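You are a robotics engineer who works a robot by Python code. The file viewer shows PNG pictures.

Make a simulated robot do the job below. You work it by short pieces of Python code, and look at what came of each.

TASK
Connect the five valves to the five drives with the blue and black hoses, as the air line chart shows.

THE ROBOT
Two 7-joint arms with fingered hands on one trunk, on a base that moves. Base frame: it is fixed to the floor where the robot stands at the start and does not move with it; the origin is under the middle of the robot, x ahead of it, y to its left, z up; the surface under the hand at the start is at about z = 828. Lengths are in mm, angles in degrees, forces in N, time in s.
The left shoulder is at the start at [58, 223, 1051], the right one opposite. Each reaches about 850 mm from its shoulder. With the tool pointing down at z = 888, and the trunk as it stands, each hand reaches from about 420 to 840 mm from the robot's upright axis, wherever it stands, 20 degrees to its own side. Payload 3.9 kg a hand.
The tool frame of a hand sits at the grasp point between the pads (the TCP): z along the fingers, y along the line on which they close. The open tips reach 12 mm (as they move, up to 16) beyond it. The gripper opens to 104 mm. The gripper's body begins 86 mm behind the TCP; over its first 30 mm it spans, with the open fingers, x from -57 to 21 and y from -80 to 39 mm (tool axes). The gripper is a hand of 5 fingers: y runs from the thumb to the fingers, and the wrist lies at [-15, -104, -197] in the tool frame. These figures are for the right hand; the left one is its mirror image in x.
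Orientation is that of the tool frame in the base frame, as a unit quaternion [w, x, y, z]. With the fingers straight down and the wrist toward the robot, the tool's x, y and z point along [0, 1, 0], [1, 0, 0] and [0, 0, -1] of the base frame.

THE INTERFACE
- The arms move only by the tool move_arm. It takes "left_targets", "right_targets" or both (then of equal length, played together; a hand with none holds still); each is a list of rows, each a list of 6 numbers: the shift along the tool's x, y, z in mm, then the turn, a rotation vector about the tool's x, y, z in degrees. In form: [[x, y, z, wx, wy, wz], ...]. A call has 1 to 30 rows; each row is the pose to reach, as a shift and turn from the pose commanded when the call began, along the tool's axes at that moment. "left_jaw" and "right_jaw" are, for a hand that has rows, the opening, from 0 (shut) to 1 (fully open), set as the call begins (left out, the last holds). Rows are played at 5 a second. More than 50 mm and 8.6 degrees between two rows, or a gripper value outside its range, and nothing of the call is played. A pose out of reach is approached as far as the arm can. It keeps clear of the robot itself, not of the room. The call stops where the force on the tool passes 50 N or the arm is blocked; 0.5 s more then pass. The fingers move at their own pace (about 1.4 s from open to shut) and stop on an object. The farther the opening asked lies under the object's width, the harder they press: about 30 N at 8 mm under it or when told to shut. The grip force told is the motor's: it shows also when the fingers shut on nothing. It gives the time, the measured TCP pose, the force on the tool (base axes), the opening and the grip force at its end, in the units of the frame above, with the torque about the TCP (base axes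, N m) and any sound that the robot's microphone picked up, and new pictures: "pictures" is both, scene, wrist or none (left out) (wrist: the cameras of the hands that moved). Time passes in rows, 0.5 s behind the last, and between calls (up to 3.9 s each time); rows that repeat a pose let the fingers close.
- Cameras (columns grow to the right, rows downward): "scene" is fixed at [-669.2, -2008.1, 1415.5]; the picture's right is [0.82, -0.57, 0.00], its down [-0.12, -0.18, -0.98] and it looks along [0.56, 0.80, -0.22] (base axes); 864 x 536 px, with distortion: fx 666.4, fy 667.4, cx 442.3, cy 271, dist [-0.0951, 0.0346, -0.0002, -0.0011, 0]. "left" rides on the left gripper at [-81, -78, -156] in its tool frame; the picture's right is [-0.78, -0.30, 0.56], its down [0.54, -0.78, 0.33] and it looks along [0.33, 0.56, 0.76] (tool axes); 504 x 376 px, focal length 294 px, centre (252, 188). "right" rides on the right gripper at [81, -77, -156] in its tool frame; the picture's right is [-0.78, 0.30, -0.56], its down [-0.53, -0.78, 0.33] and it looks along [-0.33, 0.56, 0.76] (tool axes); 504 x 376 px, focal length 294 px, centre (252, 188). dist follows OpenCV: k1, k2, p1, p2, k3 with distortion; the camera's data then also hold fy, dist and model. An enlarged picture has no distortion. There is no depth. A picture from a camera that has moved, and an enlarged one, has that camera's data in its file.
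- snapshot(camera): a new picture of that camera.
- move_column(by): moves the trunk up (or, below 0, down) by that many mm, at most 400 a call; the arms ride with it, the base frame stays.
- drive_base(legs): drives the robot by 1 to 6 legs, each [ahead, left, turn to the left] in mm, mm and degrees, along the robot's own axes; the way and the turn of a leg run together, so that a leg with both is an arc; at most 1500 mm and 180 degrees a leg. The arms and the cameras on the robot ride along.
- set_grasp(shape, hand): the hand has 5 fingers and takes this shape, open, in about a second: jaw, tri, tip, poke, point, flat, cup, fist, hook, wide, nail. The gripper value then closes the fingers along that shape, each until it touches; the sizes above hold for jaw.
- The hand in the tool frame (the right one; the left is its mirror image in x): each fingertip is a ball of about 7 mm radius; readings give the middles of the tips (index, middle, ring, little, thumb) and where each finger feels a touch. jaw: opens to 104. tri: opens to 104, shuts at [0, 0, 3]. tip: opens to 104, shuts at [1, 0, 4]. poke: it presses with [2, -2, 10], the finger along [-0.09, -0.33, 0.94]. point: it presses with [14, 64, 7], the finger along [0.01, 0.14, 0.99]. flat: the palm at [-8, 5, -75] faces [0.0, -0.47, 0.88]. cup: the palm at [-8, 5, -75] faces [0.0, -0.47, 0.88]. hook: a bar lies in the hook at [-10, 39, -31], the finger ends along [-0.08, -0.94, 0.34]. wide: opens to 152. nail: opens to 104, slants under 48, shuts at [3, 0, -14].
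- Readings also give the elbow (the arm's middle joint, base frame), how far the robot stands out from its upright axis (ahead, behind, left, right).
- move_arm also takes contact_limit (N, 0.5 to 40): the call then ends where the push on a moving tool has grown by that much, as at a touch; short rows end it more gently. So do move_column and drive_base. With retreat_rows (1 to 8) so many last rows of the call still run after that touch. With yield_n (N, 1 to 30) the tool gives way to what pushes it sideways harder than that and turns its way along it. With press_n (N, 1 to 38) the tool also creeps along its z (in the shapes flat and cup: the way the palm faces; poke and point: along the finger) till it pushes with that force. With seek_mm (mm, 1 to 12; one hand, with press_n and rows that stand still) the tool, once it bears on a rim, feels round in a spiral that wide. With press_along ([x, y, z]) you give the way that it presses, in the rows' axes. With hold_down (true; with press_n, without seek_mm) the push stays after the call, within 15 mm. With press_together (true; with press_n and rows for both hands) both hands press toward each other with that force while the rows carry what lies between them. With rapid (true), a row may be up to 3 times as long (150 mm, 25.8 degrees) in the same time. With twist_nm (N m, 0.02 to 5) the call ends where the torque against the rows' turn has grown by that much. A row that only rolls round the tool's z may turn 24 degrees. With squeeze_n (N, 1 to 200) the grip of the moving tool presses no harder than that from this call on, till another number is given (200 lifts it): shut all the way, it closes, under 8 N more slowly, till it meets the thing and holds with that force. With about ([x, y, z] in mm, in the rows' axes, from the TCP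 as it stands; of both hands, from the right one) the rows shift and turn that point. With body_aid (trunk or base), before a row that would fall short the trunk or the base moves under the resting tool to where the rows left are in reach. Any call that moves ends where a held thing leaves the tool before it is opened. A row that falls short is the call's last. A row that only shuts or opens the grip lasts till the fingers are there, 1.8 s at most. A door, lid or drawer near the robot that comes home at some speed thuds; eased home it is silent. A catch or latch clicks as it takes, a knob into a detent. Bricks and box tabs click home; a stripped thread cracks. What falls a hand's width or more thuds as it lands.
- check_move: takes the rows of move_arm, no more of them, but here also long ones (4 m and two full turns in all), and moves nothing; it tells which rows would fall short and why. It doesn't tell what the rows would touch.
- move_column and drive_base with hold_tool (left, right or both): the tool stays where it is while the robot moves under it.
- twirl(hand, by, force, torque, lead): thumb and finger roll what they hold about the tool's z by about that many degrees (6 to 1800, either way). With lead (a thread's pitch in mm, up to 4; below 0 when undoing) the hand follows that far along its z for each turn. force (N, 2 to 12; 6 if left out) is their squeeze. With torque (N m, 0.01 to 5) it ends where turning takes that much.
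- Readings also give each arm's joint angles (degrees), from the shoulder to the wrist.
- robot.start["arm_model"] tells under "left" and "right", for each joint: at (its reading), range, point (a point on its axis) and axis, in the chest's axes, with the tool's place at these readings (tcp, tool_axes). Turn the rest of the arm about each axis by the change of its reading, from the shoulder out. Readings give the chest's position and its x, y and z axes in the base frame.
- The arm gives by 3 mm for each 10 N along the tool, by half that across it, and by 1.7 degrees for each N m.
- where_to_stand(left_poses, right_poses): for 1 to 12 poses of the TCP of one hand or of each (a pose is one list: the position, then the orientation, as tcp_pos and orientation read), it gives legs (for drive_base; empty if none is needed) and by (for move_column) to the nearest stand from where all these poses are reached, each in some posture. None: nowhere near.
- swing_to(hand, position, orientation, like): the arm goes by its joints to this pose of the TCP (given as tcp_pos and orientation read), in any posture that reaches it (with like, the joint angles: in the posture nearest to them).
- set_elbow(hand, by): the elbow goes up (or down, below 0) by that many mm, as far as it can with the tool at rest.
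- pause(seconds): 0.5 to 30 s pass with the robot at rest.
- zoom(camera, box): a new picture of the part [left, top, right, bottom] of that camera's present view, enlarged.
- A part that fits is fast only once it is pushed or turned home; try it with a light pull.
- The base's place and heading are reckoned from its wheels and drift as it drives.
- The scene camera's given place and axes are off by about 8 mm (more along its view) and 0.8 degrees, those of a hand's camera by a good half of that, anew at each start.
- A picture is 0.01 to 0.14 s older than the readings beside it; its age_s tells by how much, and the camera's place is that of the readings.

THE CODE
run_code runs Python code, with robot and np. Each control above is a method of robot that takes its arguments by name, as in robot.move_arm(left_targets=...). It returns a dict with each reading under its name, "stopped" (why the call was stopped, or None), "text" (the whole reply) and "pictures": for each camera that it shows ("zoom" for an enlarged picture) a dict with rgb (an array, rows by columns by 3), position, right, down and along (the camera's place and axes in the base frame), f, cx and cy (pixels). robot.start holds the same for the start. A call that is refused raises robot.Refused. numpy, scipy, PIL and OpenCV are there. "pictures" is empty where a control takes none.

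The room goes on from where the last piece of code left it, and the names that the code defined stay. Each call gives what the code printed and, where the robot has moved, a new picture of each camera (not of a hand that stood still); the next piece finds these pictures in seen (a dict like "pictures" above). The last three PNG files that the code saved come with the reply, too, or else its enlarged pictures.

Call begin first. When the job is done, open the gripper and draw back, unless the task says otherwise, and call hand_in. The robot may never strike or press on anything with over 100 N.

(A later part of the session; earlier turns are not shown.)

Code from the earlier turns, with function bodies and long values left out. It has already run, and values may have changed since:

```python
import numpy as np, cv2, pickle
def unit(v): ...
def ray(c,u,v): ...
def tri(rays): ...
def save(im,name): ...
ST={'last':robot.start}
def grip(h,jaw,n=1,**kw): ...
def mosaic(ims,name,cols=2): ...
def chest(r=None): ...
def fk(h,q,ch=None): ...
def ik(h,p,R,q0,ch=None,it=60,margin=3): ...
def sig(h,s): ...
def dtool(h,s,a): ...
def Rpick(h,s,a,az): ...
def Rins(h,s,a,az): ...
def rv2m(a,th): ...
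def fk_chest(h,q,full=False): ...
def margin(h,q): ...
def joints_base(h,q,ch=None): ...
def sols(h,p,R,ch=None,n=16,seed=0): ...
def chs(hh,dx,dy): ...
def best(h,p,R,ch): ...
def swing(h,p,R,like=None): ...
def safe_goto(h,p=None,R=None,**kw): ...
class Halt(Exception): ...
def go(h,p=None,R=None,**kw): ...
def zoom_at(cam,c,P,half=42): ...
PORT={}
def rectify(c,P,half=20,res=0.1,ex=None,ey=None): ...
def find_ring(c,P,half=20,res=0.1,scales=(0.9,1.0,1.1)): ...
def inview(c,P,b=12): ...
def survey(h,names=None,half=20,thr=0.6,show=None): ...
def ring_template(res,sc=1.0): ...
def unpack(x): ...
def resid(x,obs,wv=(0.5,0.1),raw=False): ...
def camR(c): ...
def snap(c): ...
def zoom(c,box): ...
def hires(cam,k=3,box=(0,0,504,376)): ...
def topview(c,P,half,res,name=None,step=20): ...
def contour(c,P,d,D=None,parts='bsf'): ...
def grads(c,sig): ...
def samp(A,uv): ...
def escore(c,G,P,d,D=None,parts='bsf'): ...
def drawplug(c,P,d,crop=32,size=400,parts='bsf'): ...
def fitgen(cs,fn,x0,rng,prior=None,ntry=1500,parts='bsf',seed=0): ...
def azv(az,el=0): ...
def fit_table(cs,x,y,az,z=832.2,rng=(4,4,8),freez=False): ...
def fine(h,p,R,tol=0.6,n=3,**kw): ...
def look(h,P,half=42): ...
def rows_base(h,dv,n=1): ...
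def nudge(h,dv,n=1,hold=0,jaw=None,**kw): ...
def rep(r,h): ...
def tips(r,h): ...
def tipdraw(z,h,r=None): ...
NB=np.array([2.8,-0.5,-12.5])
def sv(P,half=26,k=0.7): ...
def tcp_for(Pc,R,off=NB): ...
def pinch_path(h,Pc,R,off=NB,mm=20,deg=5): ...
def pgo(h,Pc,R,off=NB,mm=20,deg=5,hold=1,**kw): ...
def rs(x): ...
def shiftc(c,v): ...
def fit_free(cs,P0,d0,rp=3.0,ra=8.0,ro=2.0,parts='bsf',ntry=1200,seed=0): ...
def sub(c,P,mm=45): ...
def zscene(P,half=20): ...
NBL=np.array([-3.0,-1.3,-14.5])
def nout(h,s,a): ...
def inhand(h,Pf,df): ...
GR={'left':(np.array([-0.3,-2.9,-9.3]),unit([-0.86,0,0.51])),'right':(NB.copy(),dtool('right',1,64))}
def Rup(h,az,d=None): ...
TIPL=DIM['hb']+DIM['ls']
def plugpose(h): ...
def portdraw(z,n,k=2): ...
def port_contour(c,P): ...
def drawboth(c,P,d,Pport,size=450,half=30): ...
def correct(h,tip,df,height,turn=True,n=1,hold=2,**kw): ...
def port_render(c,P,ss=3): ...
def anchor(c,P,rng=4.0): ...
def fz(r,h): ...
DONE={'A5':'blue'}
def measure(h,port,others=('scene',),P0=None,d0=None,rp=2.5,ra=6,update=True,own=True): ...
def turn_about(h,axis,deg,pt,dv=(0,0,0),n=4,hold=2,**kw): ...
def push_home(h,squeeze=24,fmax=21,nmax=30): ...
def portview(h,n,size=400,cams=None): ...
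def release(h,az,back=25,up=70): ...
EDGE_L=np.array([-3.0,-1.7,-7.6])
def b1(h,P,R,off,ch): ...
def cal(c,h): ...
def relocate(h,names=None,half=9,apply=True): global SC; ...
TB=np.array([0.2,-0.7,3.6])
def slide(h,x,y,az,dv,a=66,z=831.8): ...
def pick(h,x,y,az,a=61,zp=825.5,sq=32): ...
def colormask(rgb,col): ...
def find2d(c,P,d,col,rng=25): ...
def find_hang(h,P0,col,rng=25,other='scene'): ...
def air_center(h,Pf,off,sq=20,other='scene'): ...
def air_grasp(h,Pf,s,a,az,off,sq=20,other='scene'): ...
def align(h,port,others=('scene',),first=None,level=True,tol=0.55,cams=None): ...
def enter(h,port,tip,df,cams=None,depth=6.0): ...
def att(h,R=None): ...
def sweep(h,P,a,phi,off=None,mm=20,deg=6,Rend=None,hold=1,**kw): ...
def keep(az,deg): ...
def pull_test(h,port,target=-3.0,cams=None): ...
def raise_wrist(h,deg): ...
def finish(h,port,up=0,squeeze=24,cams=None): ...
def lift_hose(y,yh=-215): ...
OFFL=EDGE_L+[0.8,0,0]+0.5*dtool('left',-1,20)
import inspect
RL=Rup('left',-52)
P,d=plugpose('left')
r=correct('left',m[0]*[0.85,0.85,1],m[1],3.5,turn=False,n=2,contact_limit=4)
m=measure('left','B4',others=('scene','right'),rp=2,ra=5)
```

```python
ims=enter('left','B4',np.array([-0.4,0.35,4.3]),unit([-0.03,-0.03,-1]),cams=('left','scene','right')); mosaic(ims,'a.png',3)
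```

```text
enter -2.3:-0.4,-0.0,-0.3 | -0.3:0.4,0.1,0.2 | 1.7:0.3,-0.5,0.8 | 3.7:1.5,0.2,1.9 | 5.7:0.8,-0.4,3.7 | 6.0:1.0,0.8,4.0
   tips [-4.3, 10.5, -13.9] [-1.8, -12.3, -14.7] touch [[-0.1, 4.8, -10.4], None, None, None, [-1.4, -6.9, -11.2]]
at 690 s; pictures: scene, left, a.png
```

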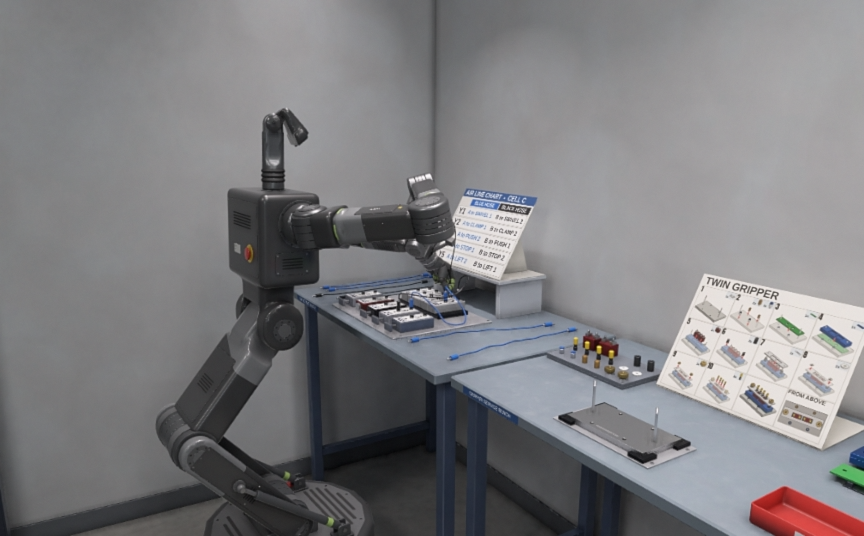

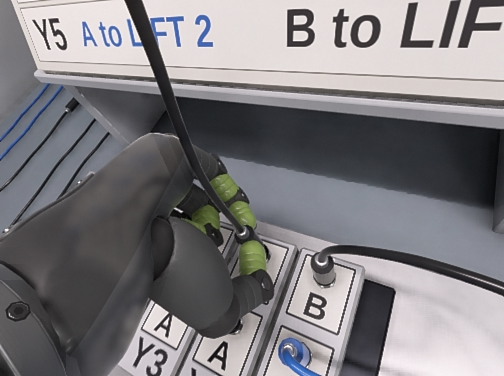

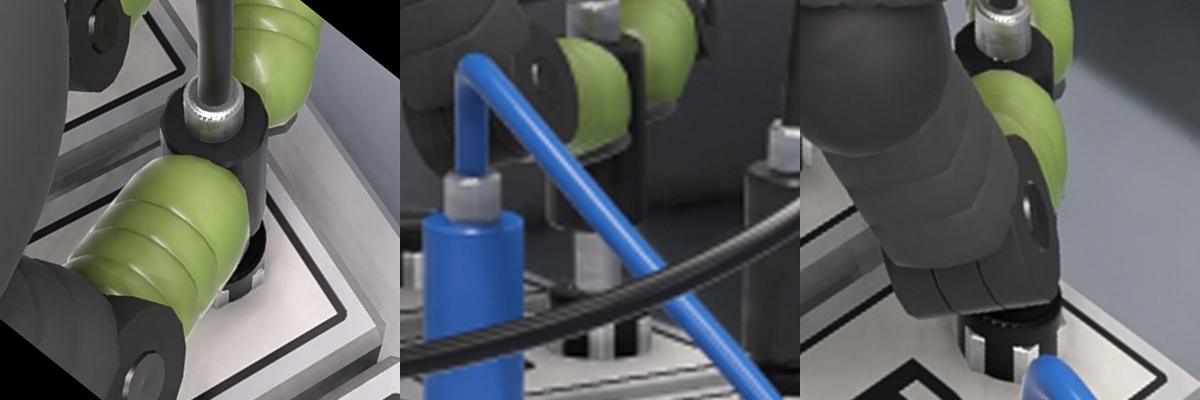

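```python
sn=push_home('left',22); print(sn); mosaic(portview('left','B4',cams=('left','scene','right')),'a.png',3)
```

```text
push 888.5/-0.2,0.4,3.1/7.2 | 887.9/0.1,0.5,5.1/7.3 | 887.0/0.2,0.6,8.2/7.8 | 885.4/0.1,0.9,9.4/7.8 | 886.2/0.5,1.2,10.7/8.2 | 885.7/-0.3,0.0,11.0/8.5 | 882.8/-0.1,0.3,10.1/8.5 | 881.6/-0.9,-0.4,9.5/8.3 | heard: snap | 879.8/-0.1,-0.8,9.7/8.2 | 879.7/1.7,-0.5,11.9/8.2 | 879.4/-1.3,0.6,14.7/8.0
   tips [-3.2, 9.4, -14.9] [-4.1, -11.9, -16.2] touch [[-2.8, 4.6, -12.0], None, None, None, [-1.8, -6.9, -11.3]]
True
at 700 s; pictures: scene, left, a.png
```

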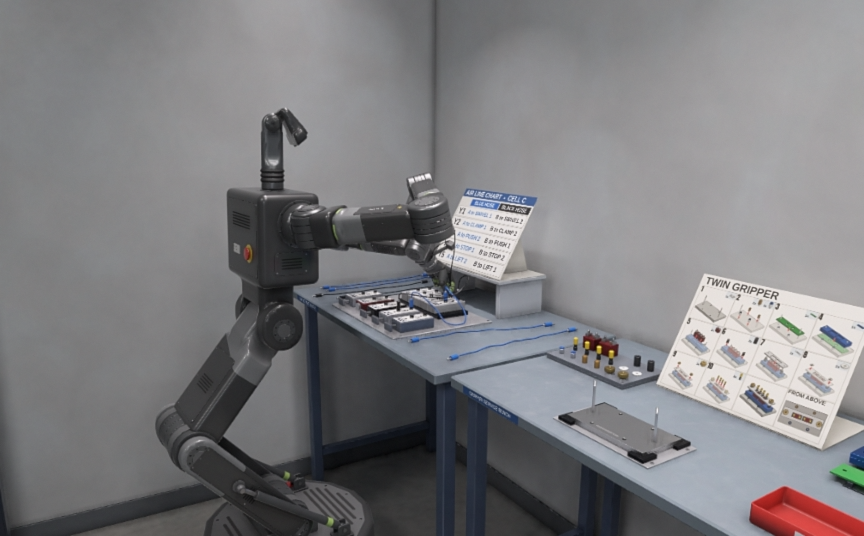

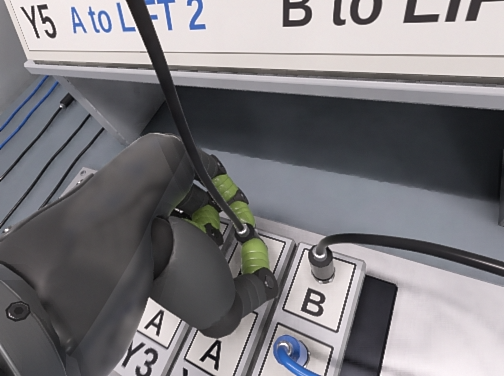

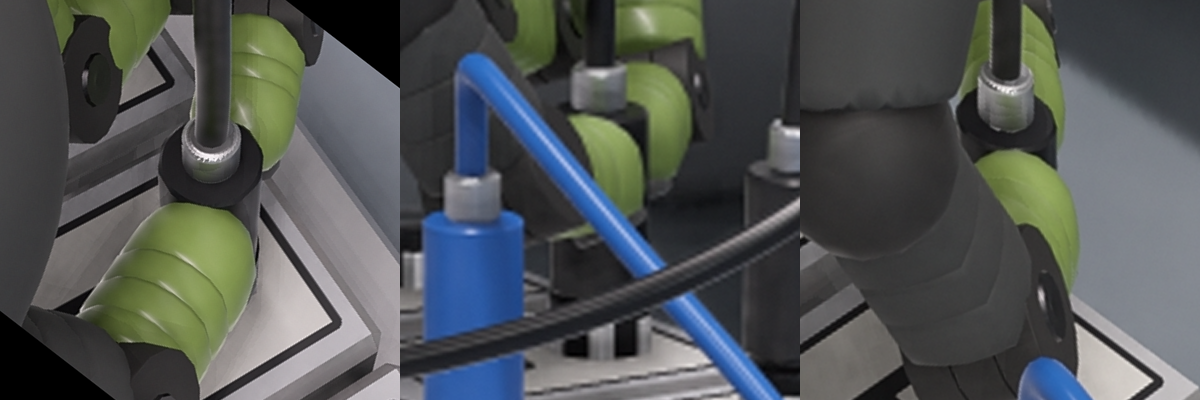

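```python
def release_left():
    r=grip('left',0.16,n=2,squeeze_n=200); rep(r,'left')
    r=nudge('left',[-4,22,14],n=4,contact_limit=4); rep(r,'left')
    if r['stopped']: raise Halt('release')
    r=nudge('left',[-25,50,70],n=6); rep(r,'left')
release_left(); DONE['B4']='black'
sweep('left',[520,-30,1040],0,40,off=NBL); sweep('left',[445,-5,990],57,-60,off=NBL,jaw=0.3)
mosaic(portview('left','B4',cams=('scene','right')),'a.png',3)
```

```text
t 703.1 pos [624.7, -225.6, 880.1] F [0.2, -0.02, 0.54] T [0.02, -0.06, 0.0] open 16.5 grip 0.0 
t 704.6 pos [621.4, -203.9, 886.1] F [-0.2, -0.5, 0.3] T [0.0, 0.01, -0.06] open 16.7 grip 0.1 
t 706.3 pos [597.6, -151.1, 954.3] F [0.2, -0.1, 0.5] T [-0.03, -0.06, 0.0] open 16.7 grip 0.0 
t 710.6 pos [521.4, -30.4, 1025.4] F [-0.5, -1.0, -0.4] T [-0.01, 0.03, 0.01] open 16.7 grip 0.0 
   J [82.5, 53.6, -70.0, 95.4, 92.1, -66.4, -10.4] elbow [225.2, 236.6, 1157.5]
t 715.1 pos [450.4, -16.8, 983.8] F [0.4, 0.8, 0.5] T [-0.02, 0.01, 0.01] open 30.6 grip 0.0 
   J [56.8, 59.8, -54.4, 86.0, 137.0, -83.8, -152.4] elbow [172.0, 259.6, 1092.4]
at 715 s; pictures: scene, left, a.png
```

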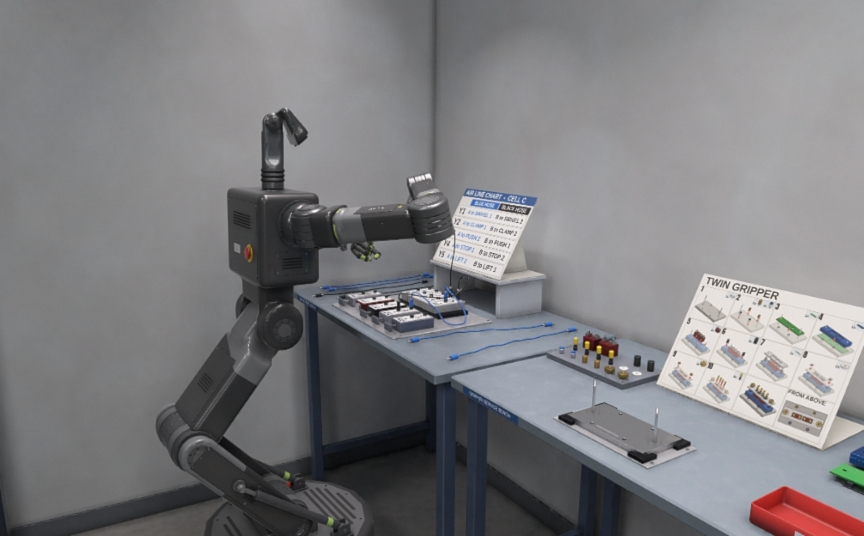

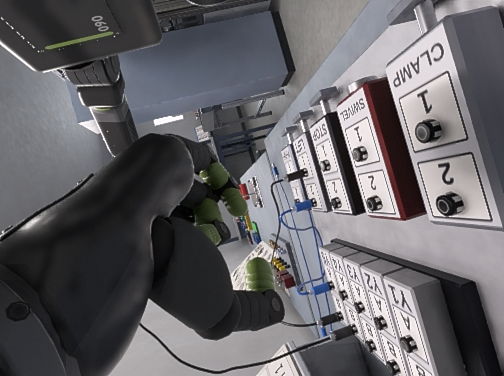

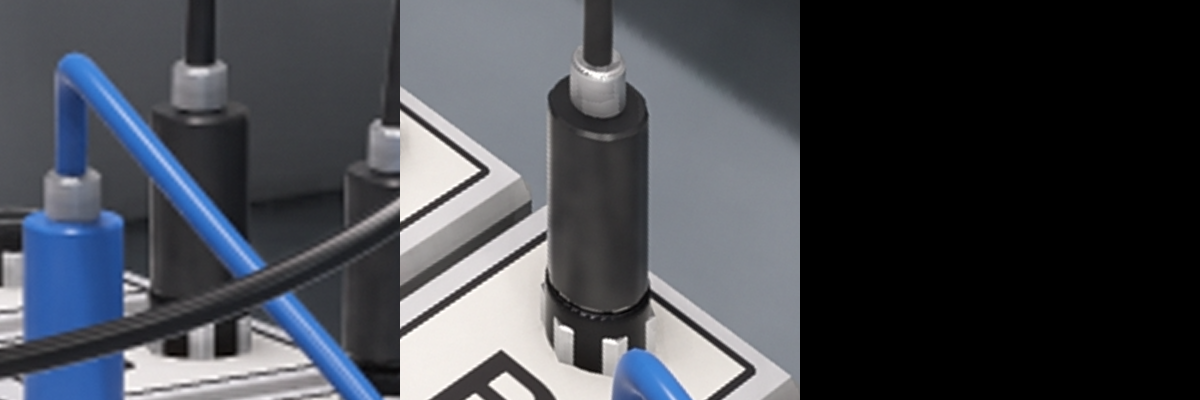

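```python
GR['right']=(np.array([1.0,-2.0,-13.5]),dtool('right',1,70))
p='STOP2'
sweep('right',[445,PORT[p][1]-85,1010],66,-3)
sweep('right',PORT[p]+[0,-15,TIPL+40],66,-6,mm=10,contact_limit=5)
P,d=plugpose('right'); mosaic([drawplug(look('right',P),P,d),drawplug(look('left',P),P,d)],'a.png',2)
```

```text
t 718.3 pos [459.7, -251.2, 1005.7] F [0.2, 0.8, -0.4] T [0.01, 0.0, 0.03] open 5.6 grip 13.4 
   J [68.9, 38.3, -85.6, 131.3, 5.0, -58.9, -2.6] elbow [266.2, -646.7, 1086.2]
t 723.4 pos [461.2, -182.3, 932.1] F [-0.4, 0.0, -0.2] T [-0.01, 0.0, -0.01] open 5.6 grip 13.3 
   J [60.0, 23.0, -90.1, 118.1, -9.0, -63.5, 2.3] elbow [283.3, -571.9, 1025.1]
at 724 s; pictures: scene, right, a.png
```

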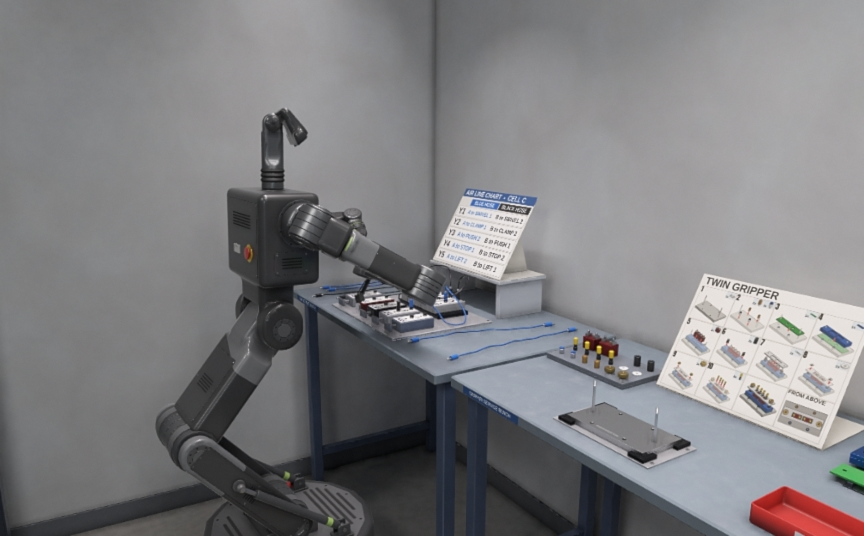

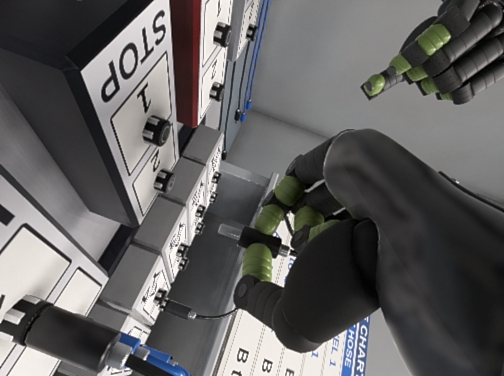

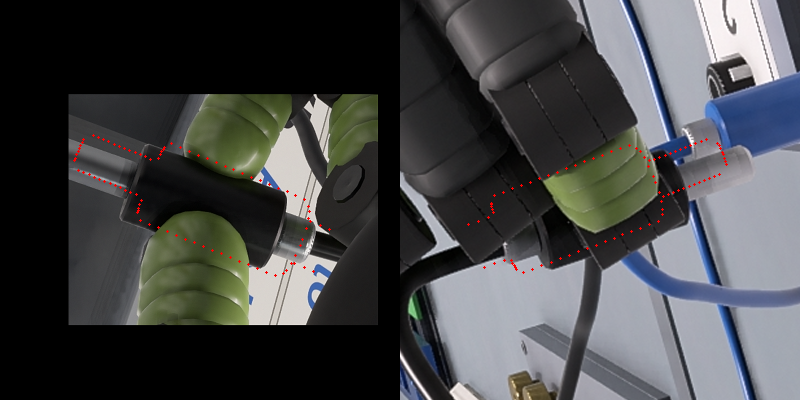

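```python
m=measure('right',p,others=('left',),rp=5,ra=10); ims=m[2]
sweep('right',PORT[p]+[0,0,TIPL+12],66,-6,mm=6,contact_limit=4,hold=2)
m=measure('right',p,others=('left',),rp=3.5,ra=8); mosaic(ims+m[2],'a.png',4)
```

```text
meas tip [ -1.34 -16.1   37.49] dir [-0.02 -0.03 -1.  ] off -0.61 [0.52, 0.34] anch [(0.84, array([ 0.8, -1.5,  0.5])), (0.83, array([ 2.4,  0.5, -1. ]))] | tool [  4.24  -2.79 -12.32] a=66.9
t 725.5 pos [460.3, -164.5, 905.6] F [-0.15, 0.38, 0.11] T [-0.01, -0.03, 0.0] open 5.6 grip 13.3 
   J [56.9, 19.9, -91.2, 113.3, -13.1, -62.0, 3.5] elbow [277.3, -556.5, 1006.3]
  meas tip [-1.06  1.37 11.05] dir [ 0.   -0.01 -1.  ] off 0.18 [0.47, 0.29] anch [(0.79, array([ 0.6, -1.7,  0.3])), (0.74, array([ 2.4,  0.6, -1.2]))] | tool [  4.16  -3.66 -11.88] a=65.6
at 726 s; pictures: scene, right, a.png
```

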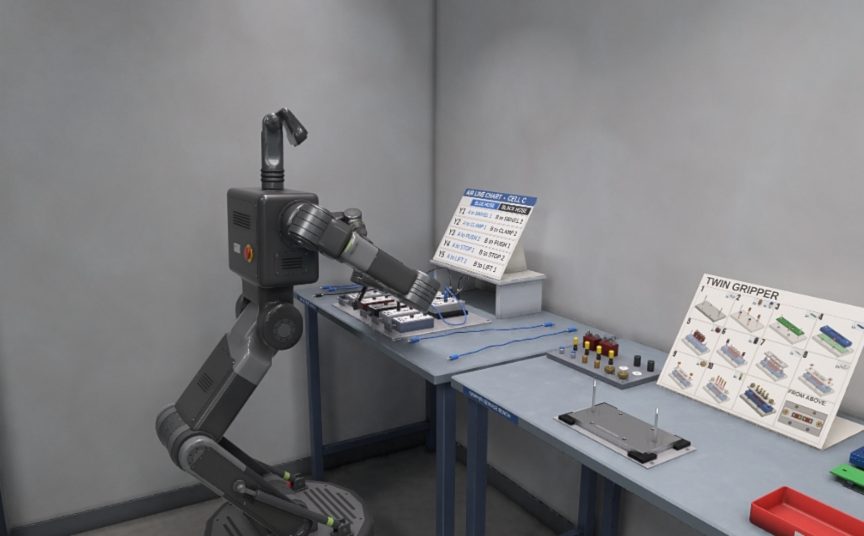

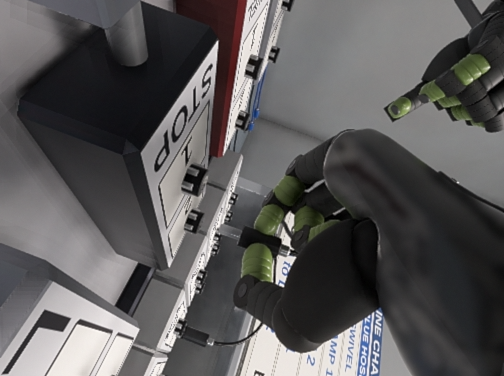

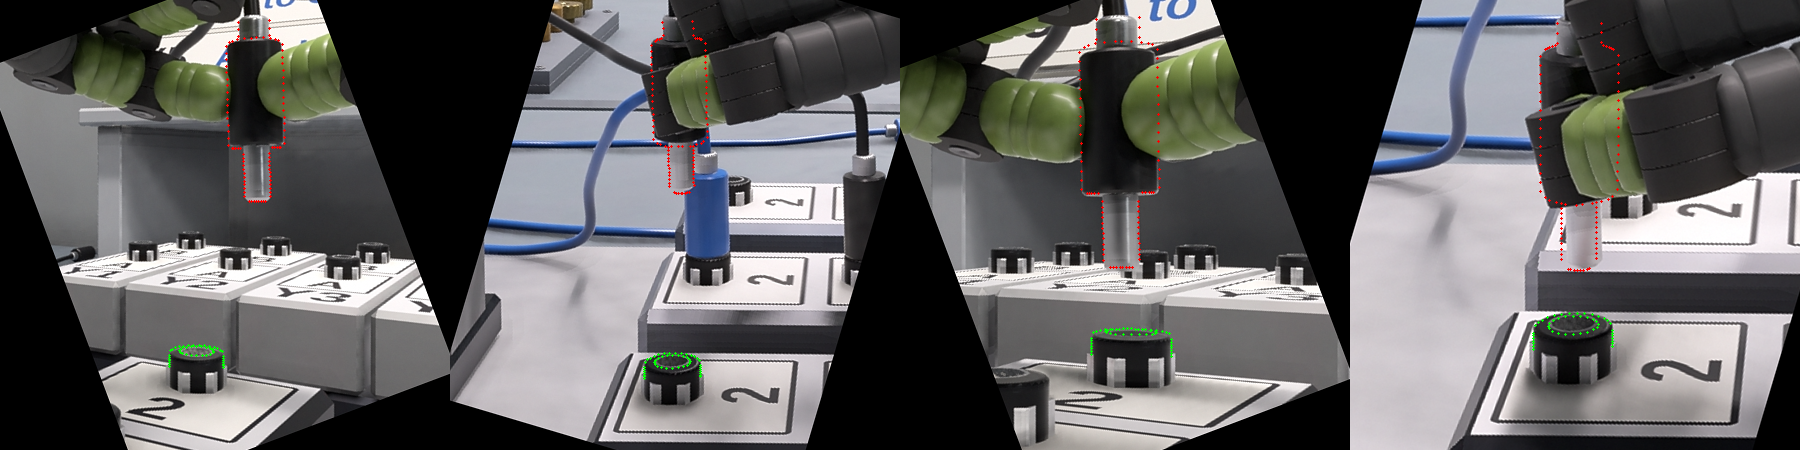

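```python
tip,df,ims=align('right',p,others=('left',),first=m,level=keep(-6,4))
im2=enter('right',p,tip,df,cams=('right','left')); mosaic(ims+im2,'a.png',4)
```

```text
meas tip [-0.73 -0.2   2.81] dir [-0.02 -0.02 -1.  ] off -0.47 [0.49, 0.32] anch [(0.8, array([ 0.2, -0.8, -0.1])), (0.76, array([ 2.4,  0.6, -1.2]))] | tool [  5.42  -1.91 -12.2 ] a=66.9
  meas tip [-0.4  -0.17  2.11] dir [-0.02 -0.02 -1.  ] off -0.29 [0.47, 0.35] anch [(0.8, array([ 0.5, -1. ,  1.8])), (0.78, array([ 2.5,  0.6, -1.2]))] | tool [  2.11  -3.42 -13.71] a=66.8
  enter -0.1:0.0,0.1,-0.4 | 1.9:0.5,-0.5,0.0 | 3.9:0.3,0.2,0.8 | 5.9:0.7,1.1,1.8 | 6.0:0.2,-0.5,1.6
   tips [3.3, 8.8, -13.2] [3.4, -11.5, -14.6] touch [[4.3, 3.4, -11.0], None, None, None, [3.6, -8.4, -12.1]]
at 732 s; pictures: scene, right, a.png
```

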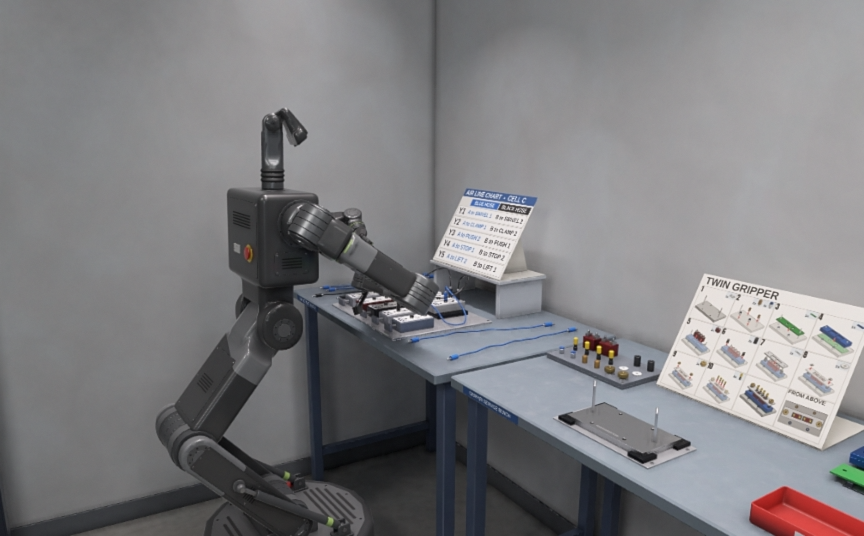

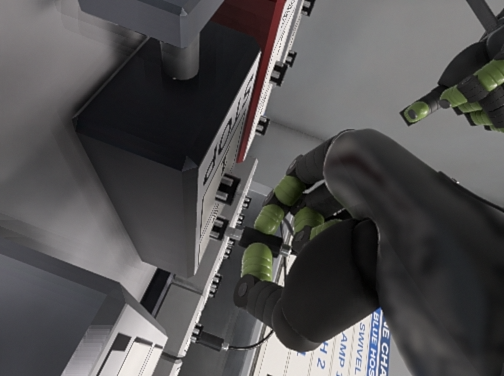

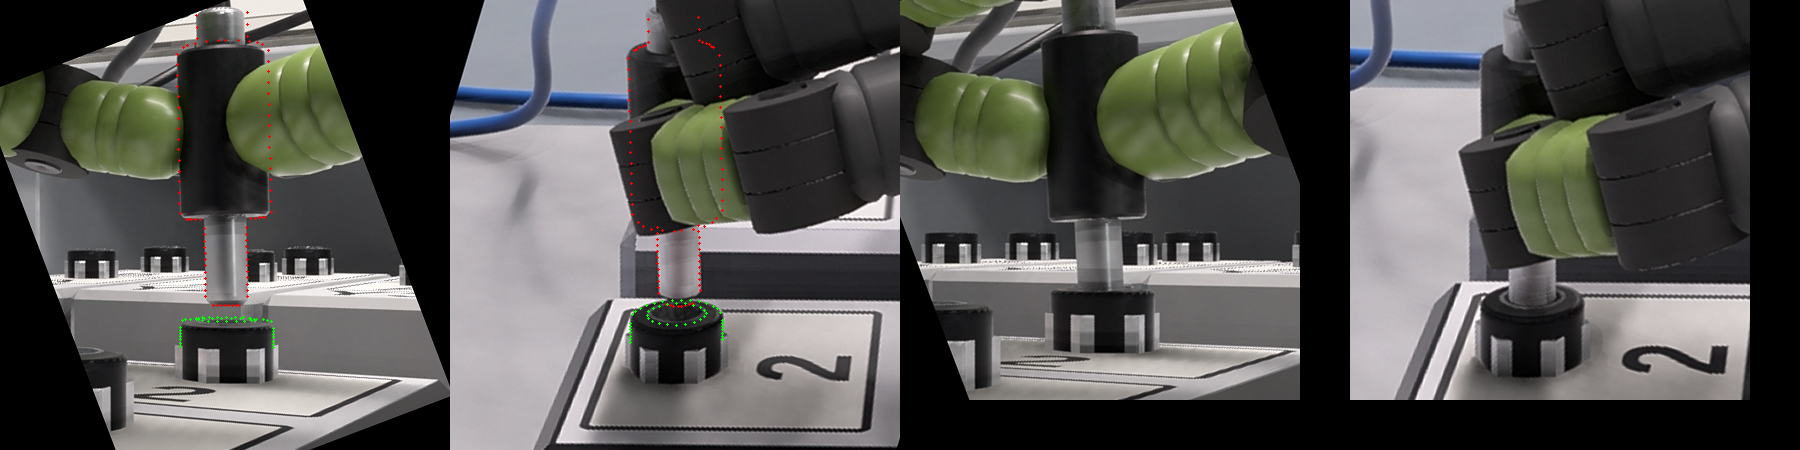

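```python
r=nudge('right',[0,0,-1.5],n=1,hold=2); rep(r,'right')
sn=finish('right',p,up=7,cams=('right','left'))
```

```text
t 732.7 pos [460.6, -165.4, 889.0] F [0.57, -0.6, 2.5] T [-0.01, 0.03, -0.06] open 5.0 grip 29.6 
t 734.0 pos [461.9, -165.6, 887.4] F [0.88, -0.29, 3.02] T [0.0, 0.04, 0.02] open 5.7 grip 8.4 
t 735.3 pos [461.1, -165.6, 884.8] F [0.47, 0.9, 3.45] T [0.02, 0.01, -0.04] open 5.7 grip 7.6 
t 736.5 pos [461.2, -166.8, 885.4] F [0.1, 0.11, 3.17] T [0.04, 0.01, -0.01] open 5.7 grip 8.4 
   tips [4.2, 8.8, -14.9] [3.8, -13.0, -14.3] touch [[5.3, 4.6, -8.8], None, None, None, [4.4, -7.6, -10.6]]
  push 885.0/-0.1,-1.8,6.6/5.0 | 883.4/0.1,-2.2,9.0/4.9 | 883.1/-0.1,-0.9,10.4/4.9 | 882.7/0.4,-0.3,11.4/4.9 | 880.1/0.3,-1.1,12.5/5.0 | 879.8/0.6,-1.2,15.2/5.0 | 879.9/0.3,-0.9,16.2/5.1 | 875.3/1.5,0.7,13.6/5.0 | heard: snap
   tips [3.9, 9.0, -13.0] [2.6, -12.5, -14.9] touch [[7.2, 5.4, -8.6], None, None, None, [3.7, -7.9, -10.8]]
snap True
  pull ['3.6@0.5', '-0.1@1.9', '-2.5@2.4', '-5.9@2.8']
pull held True
at 747 s; pictures: scene, right, a.png
```

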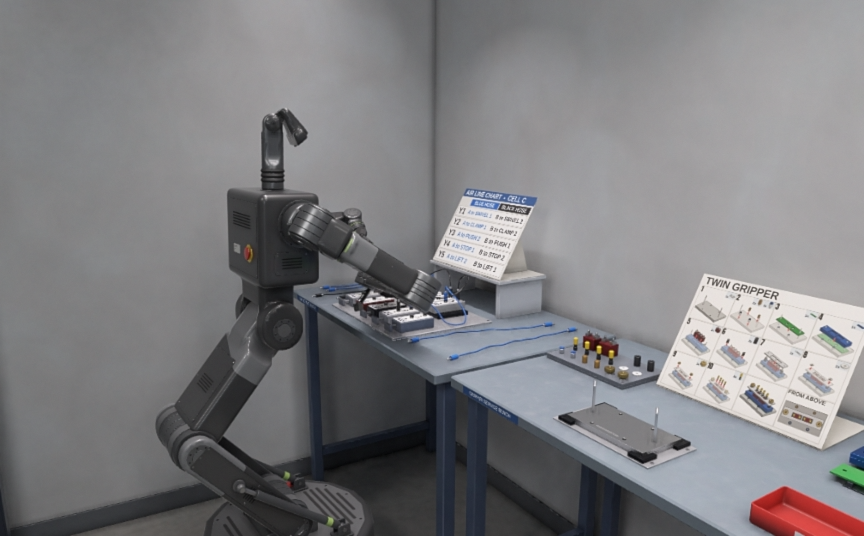

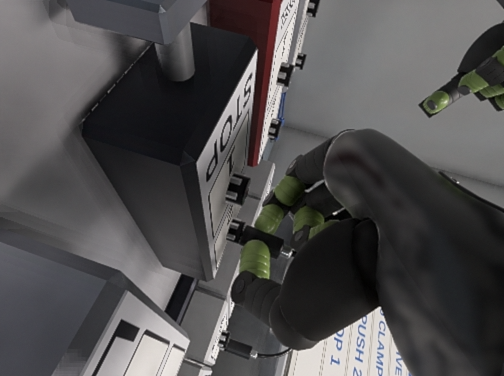

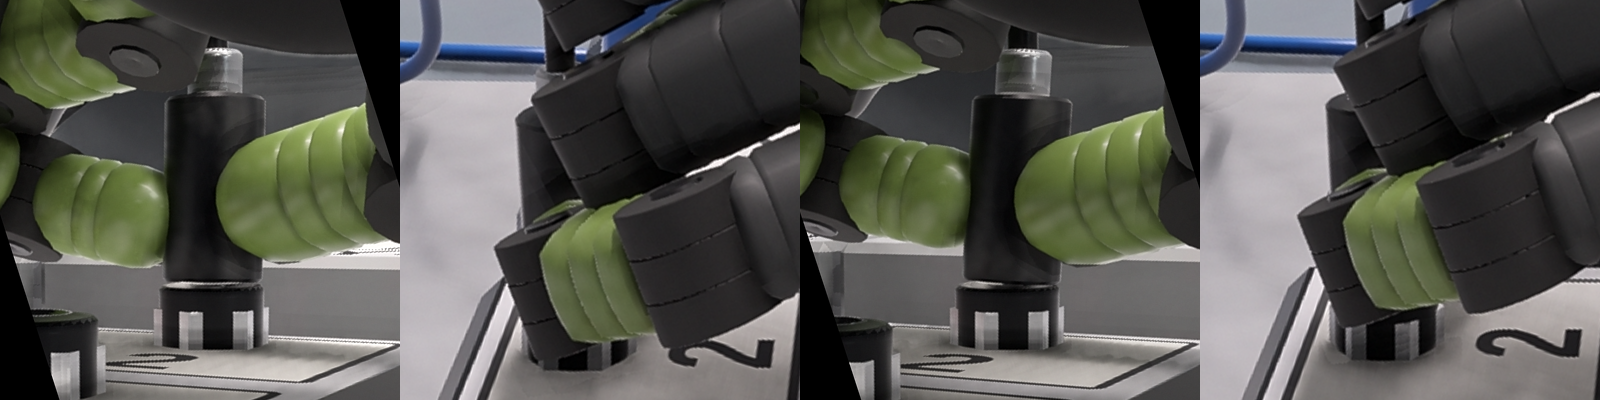

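```python
release('right',-6); DONE[p]='black'
sweep('right',[430,PORT[p][1]-40,1020],50,15,off=NB)
sweep('right',[420,-460,1000],20,20,off=NB)
c=zoom('scene',[340,240,520,360]); save(c['rgb'],'a.png')
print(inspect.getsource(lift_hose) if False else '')
import dis
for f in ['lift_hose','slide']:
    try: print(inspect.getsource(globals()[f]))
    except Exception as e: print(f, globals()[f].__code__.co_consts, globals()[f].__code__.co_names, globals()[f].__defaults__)
```

```text
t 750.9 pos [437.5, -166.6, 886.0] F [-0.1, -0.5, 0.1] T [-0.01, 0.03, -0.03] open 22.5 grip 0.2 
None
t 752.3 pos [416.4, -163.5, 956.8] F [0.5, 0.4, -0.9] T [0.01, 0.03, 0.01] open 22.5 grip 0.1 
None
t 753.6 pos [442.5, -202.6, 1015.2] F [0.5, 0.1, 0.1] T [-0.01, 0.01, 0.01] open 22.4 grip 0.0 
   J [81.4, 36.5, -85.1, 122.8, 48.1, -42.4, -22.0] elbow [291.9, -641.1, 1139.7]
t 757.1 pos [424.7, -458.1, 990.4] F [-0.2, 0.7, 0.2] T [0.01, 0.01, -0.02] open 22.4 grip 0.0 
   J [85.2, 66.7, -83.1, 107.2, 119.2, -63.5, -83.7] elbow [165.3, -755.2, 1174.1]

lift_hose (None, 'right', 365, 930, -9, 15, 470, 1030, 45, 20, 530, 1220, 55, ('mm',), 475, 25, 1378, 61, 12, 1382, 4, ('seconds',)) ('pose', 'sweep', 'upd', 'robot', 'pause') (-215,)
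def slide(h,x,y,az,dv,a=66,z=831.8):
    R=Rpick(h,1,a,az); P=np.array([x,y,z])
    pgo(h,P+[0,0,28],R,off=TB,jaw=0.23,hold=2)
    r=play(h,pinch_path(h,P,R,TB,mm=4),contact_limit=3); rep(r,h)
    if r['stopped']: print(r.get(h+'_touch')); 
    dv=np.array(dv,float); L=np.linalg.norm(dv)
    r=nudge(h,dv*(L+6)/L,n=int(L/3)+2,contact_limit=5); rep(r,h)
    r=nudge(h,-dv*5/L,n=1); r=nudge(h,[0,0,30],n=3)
at 757 s; pictures: scene, right, a.png
```

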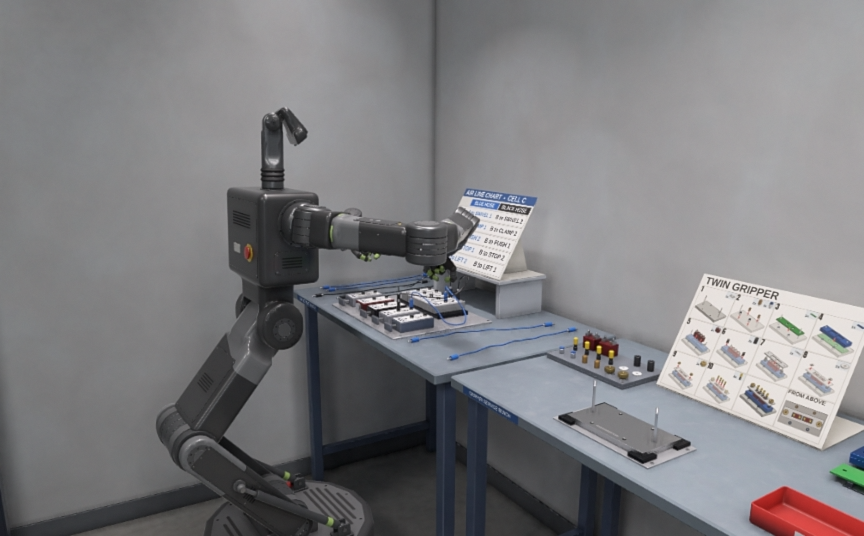

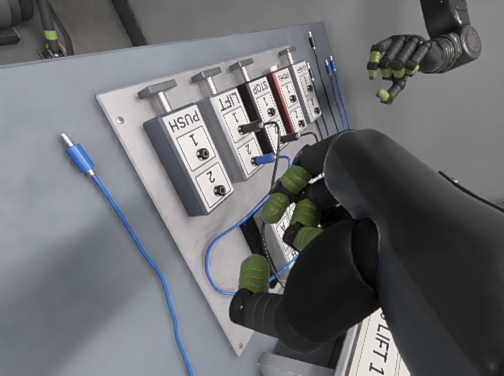

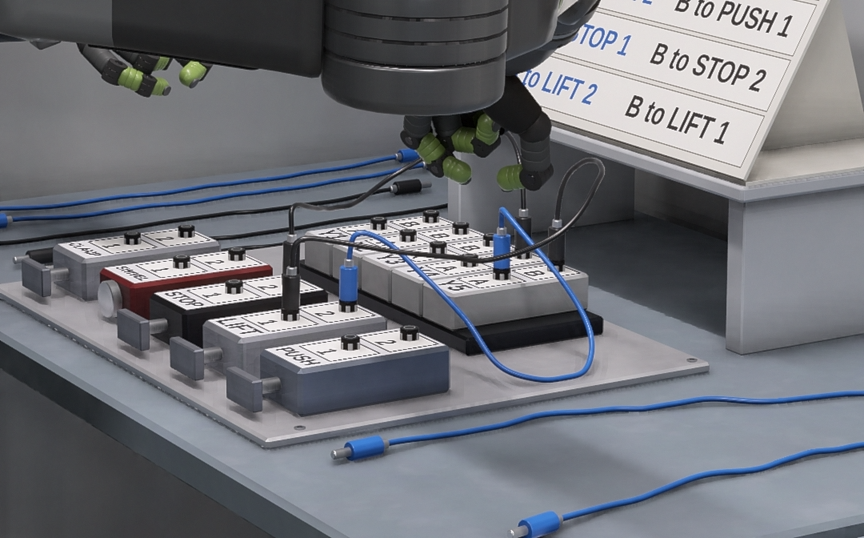

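```python
sweep('right',[380,-627,930],-29,12,off=NB)
c=zoom('scene',[360,240,520,340]); save(c['rgb'],'a.png'); l=snap('left'); save(l['rgb'],'b.png')
```

```text
t 759.5 pos [377.3, -627.4, 916.9] F [-0.3, 0.2, 0.2] T [0.02, -0.01, -0.03] open 22.4 grip 0.0 
   J [83.8, 57.4, -96.8, 65.2, 128.1, -104.6, -84.2] elbow [212.1, -726.6, 1156.2]
at 760 s; pictures: scene, right, a.png, b.png
```

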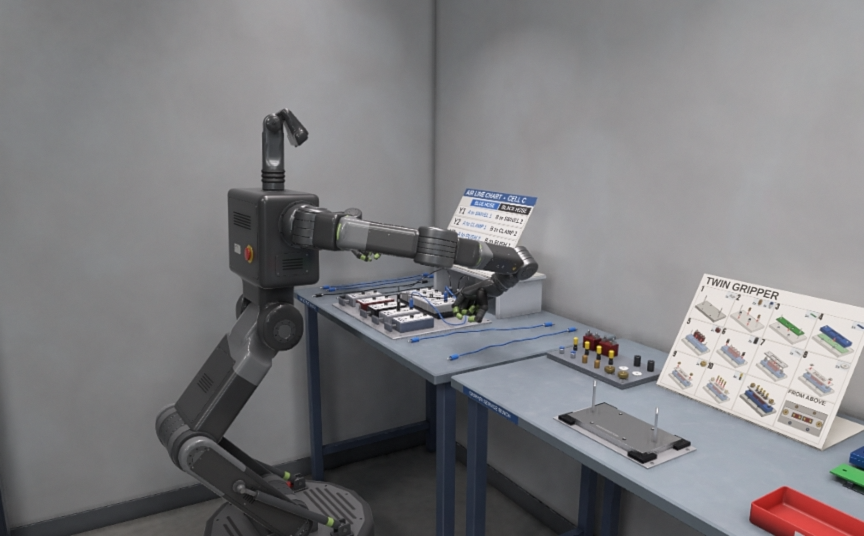

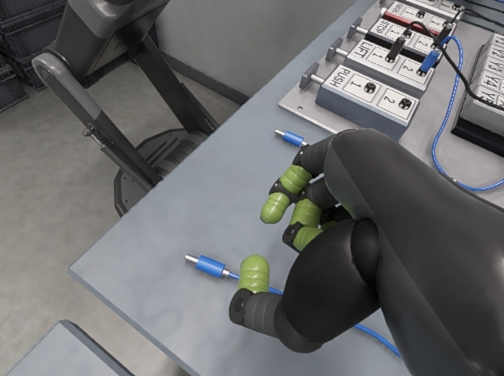

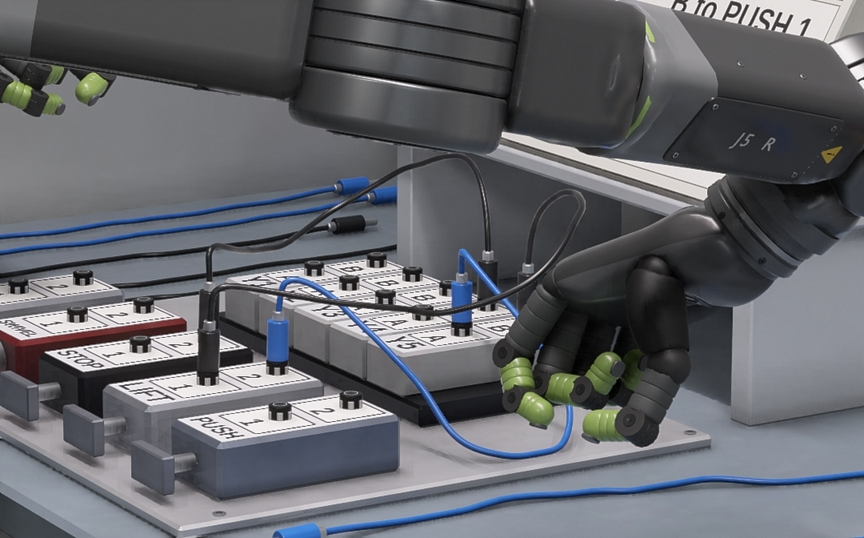

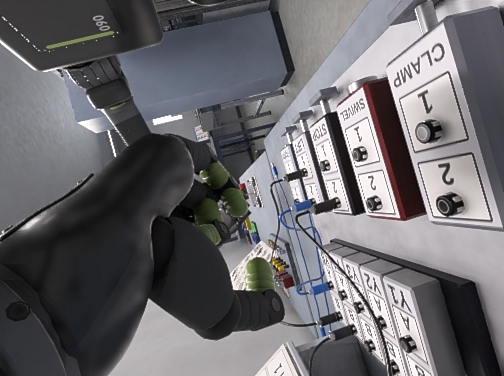

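```python
sweep('left',[480,20,1100],0,40,off=NBL,jaw=0.3)
sweep('left',[520,-20,1120],-10,100,off=NBL)
L1=hires('left',2); save(L1['rgb'],'b.png')
S1=zoom('scene',[385,255,475,315]); save(S1['rgb'],'a.png')
```

```text
t 764.0 pos [483.0, 19.1, 1085.6] F [0.1, 0.6, -0.3] T [0.01, 0.01, 0.0] open 30.6 grip 0.1 
   J [87.9, 62.5, -66.9, 100.0, 99.3, -73.1, -12.3] elbow [186.3, 267.5, 1179.9]
t 766.8 pos [520.8, -20.4, 1105.7] F [0.1, 0.0, 0.1] T [-0.01, 0.04, 0.03] open 30.6 grip 0.0 
   J [95.9, 53.5, -74.1, 107.2, 68.8, -82.9, 65.5] elbow [228.2, 236.6, 1206.3]
at 767 s; pictures: scene, left, b.png, a.png
```

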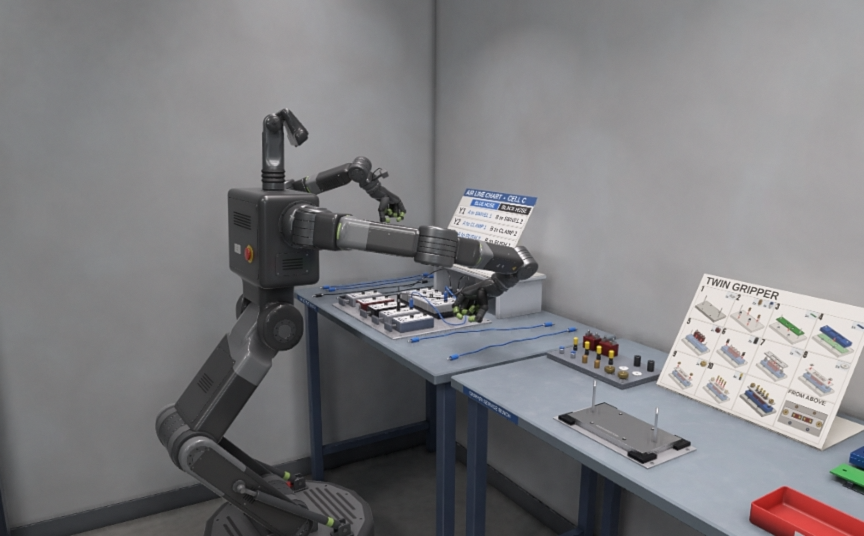

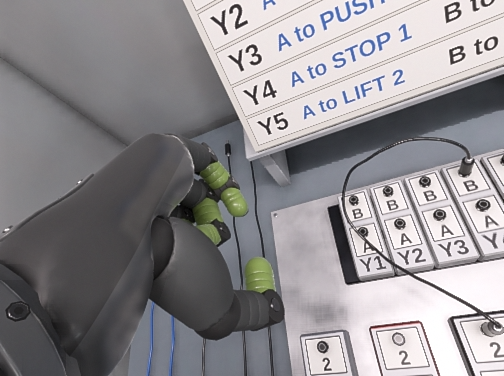

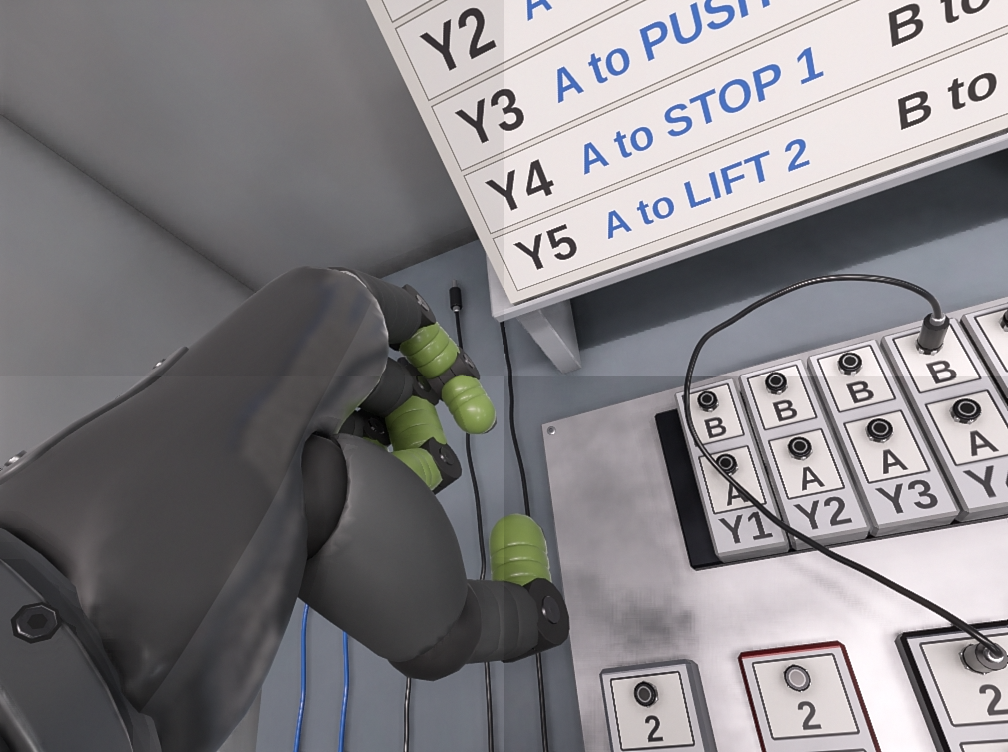

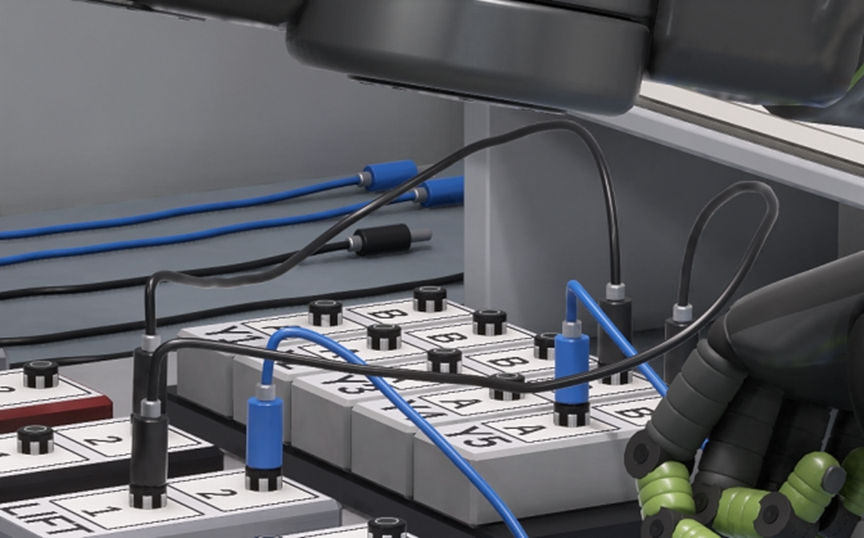

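```python
def dens(pl,n=20):
    pl=np.array(pl,float); return np.vstack([np.linspace(a,b,n,endpoint=False) for a,b in zip(pl[:-1],pl[1:])]+[pl[-1:]])
def curve3(c1,p1,c2,p2):
    D=dens(p2); R2=[ray(c2,*u) for u in D]
    for u in p1:
        r1=ray(c1,*u); res=[tri([r1,r]) for r in R2]; e=np.array([x[1][0] for x in res])
        ks=[k for k in range(len(e)) if e[k]<2 and e[k]==e[max(0,k-10):k+11].min()]
        print(u,[np.round(res[k][0]) for k in ks])
curve3(L1,[(938,315),(925,292),(880,278),(830,277),(790,288),(750,308),(712,332),(694,360),(687,400),(697,440),(730,480),(780,522),(830,553),(880,578),(930,605),(980,635)],S1,[(617,285),(612,200),(598,150),(575,125),(530,128),(470,150),(420,180),(370,207),(320,240),(275,272),(230,281),(190,281),(160,275),(150,300),(150,338)])
print(ST['last']['left_shape'], NB,NBL,EDGE_L,OFFL,TB)
```

```text
(938, 315) [array([ 622., -223.,  911.]), array([ 596., -203.,  968.])]
(925, 292) [array([ 625., -215.,  937.]), array([ 610., -203.,  968.])]
(880, 278) [array([ 634., -194.,  954.])]
(830, 277) [array([ 648., -174.,  949.])]
(790, 288) [array([ 667., -158.,  922.]), array([ 647., -151.,  955.])]
(750, 308) [array([ 686., -136.,  883.]), array([ 647., -128.,  949.])]
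(712, 332) [array([ 645., -103.,  940.])]
(694, 360) [array([636., -87., 929.])]
(687, 400) [array([617., -75., 916.])]
(697, 440) [array([593., -72., 905.])]
(730, 480) [array([565., -83., 898.])]
(780, 522) [array([ 533., -101.,  899.])]
(830, 553) [array([ 510., -119.,  904.])]
(880, 578) [array([ 492., -136.,  910.])]
(930, 605) [array([ 475., -151.,  915.])]
(980, 635) [array([ 459., -163.,  921.])]
nail [  2.8  -0.5 -12.5] [ -3.   -1.3 -14.5] [-3.  -1.7 -7.6] [-2.03 -1.7  -7.13] [ 0.2 -0.7  3.6]
at 767 s; pictures: none, as the robot has not moved
```

```python
sweep('left',[522,-108,960],0,38,off=NBL,jaw=0.36)
z0=look('left',np.array([522,-108,902.]),90)
sweep('left',[522,-108,884],0,38,off=NBL,mm=8,contact_limit=3)
z1=look('left',np.array([522,-108,902.]),90); z2=zscene(np.array([522,-108,902.]),35)
mosaic([z0,z1,z2],'a.png',3)
```

```text
t 770.4 pos [526.3, -105.2, 946.7] F [0.1, -0.3, -0.1] T [0.02, 0.02, -0.01] open 36.9 grip 0.2 
   J [77.8, 45.0, -77.3, 95.3, 82.6, -56.5, -3.8] elbow [257.0, 202.6, 1130.6]
t 773.9 pos [525.1, -107.2, 867.0] F [-0.3, 0.4, -0.7] T [0.0, 0.02, -0.02] open 36.9 grip 0.0 
   J [70.6, 43.5, -80.7, 91.9, 77.9, -48.1, -5.7] elbow [255.1, 192.7, 1097.8]
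at 774 s; pictures: scene, left
```

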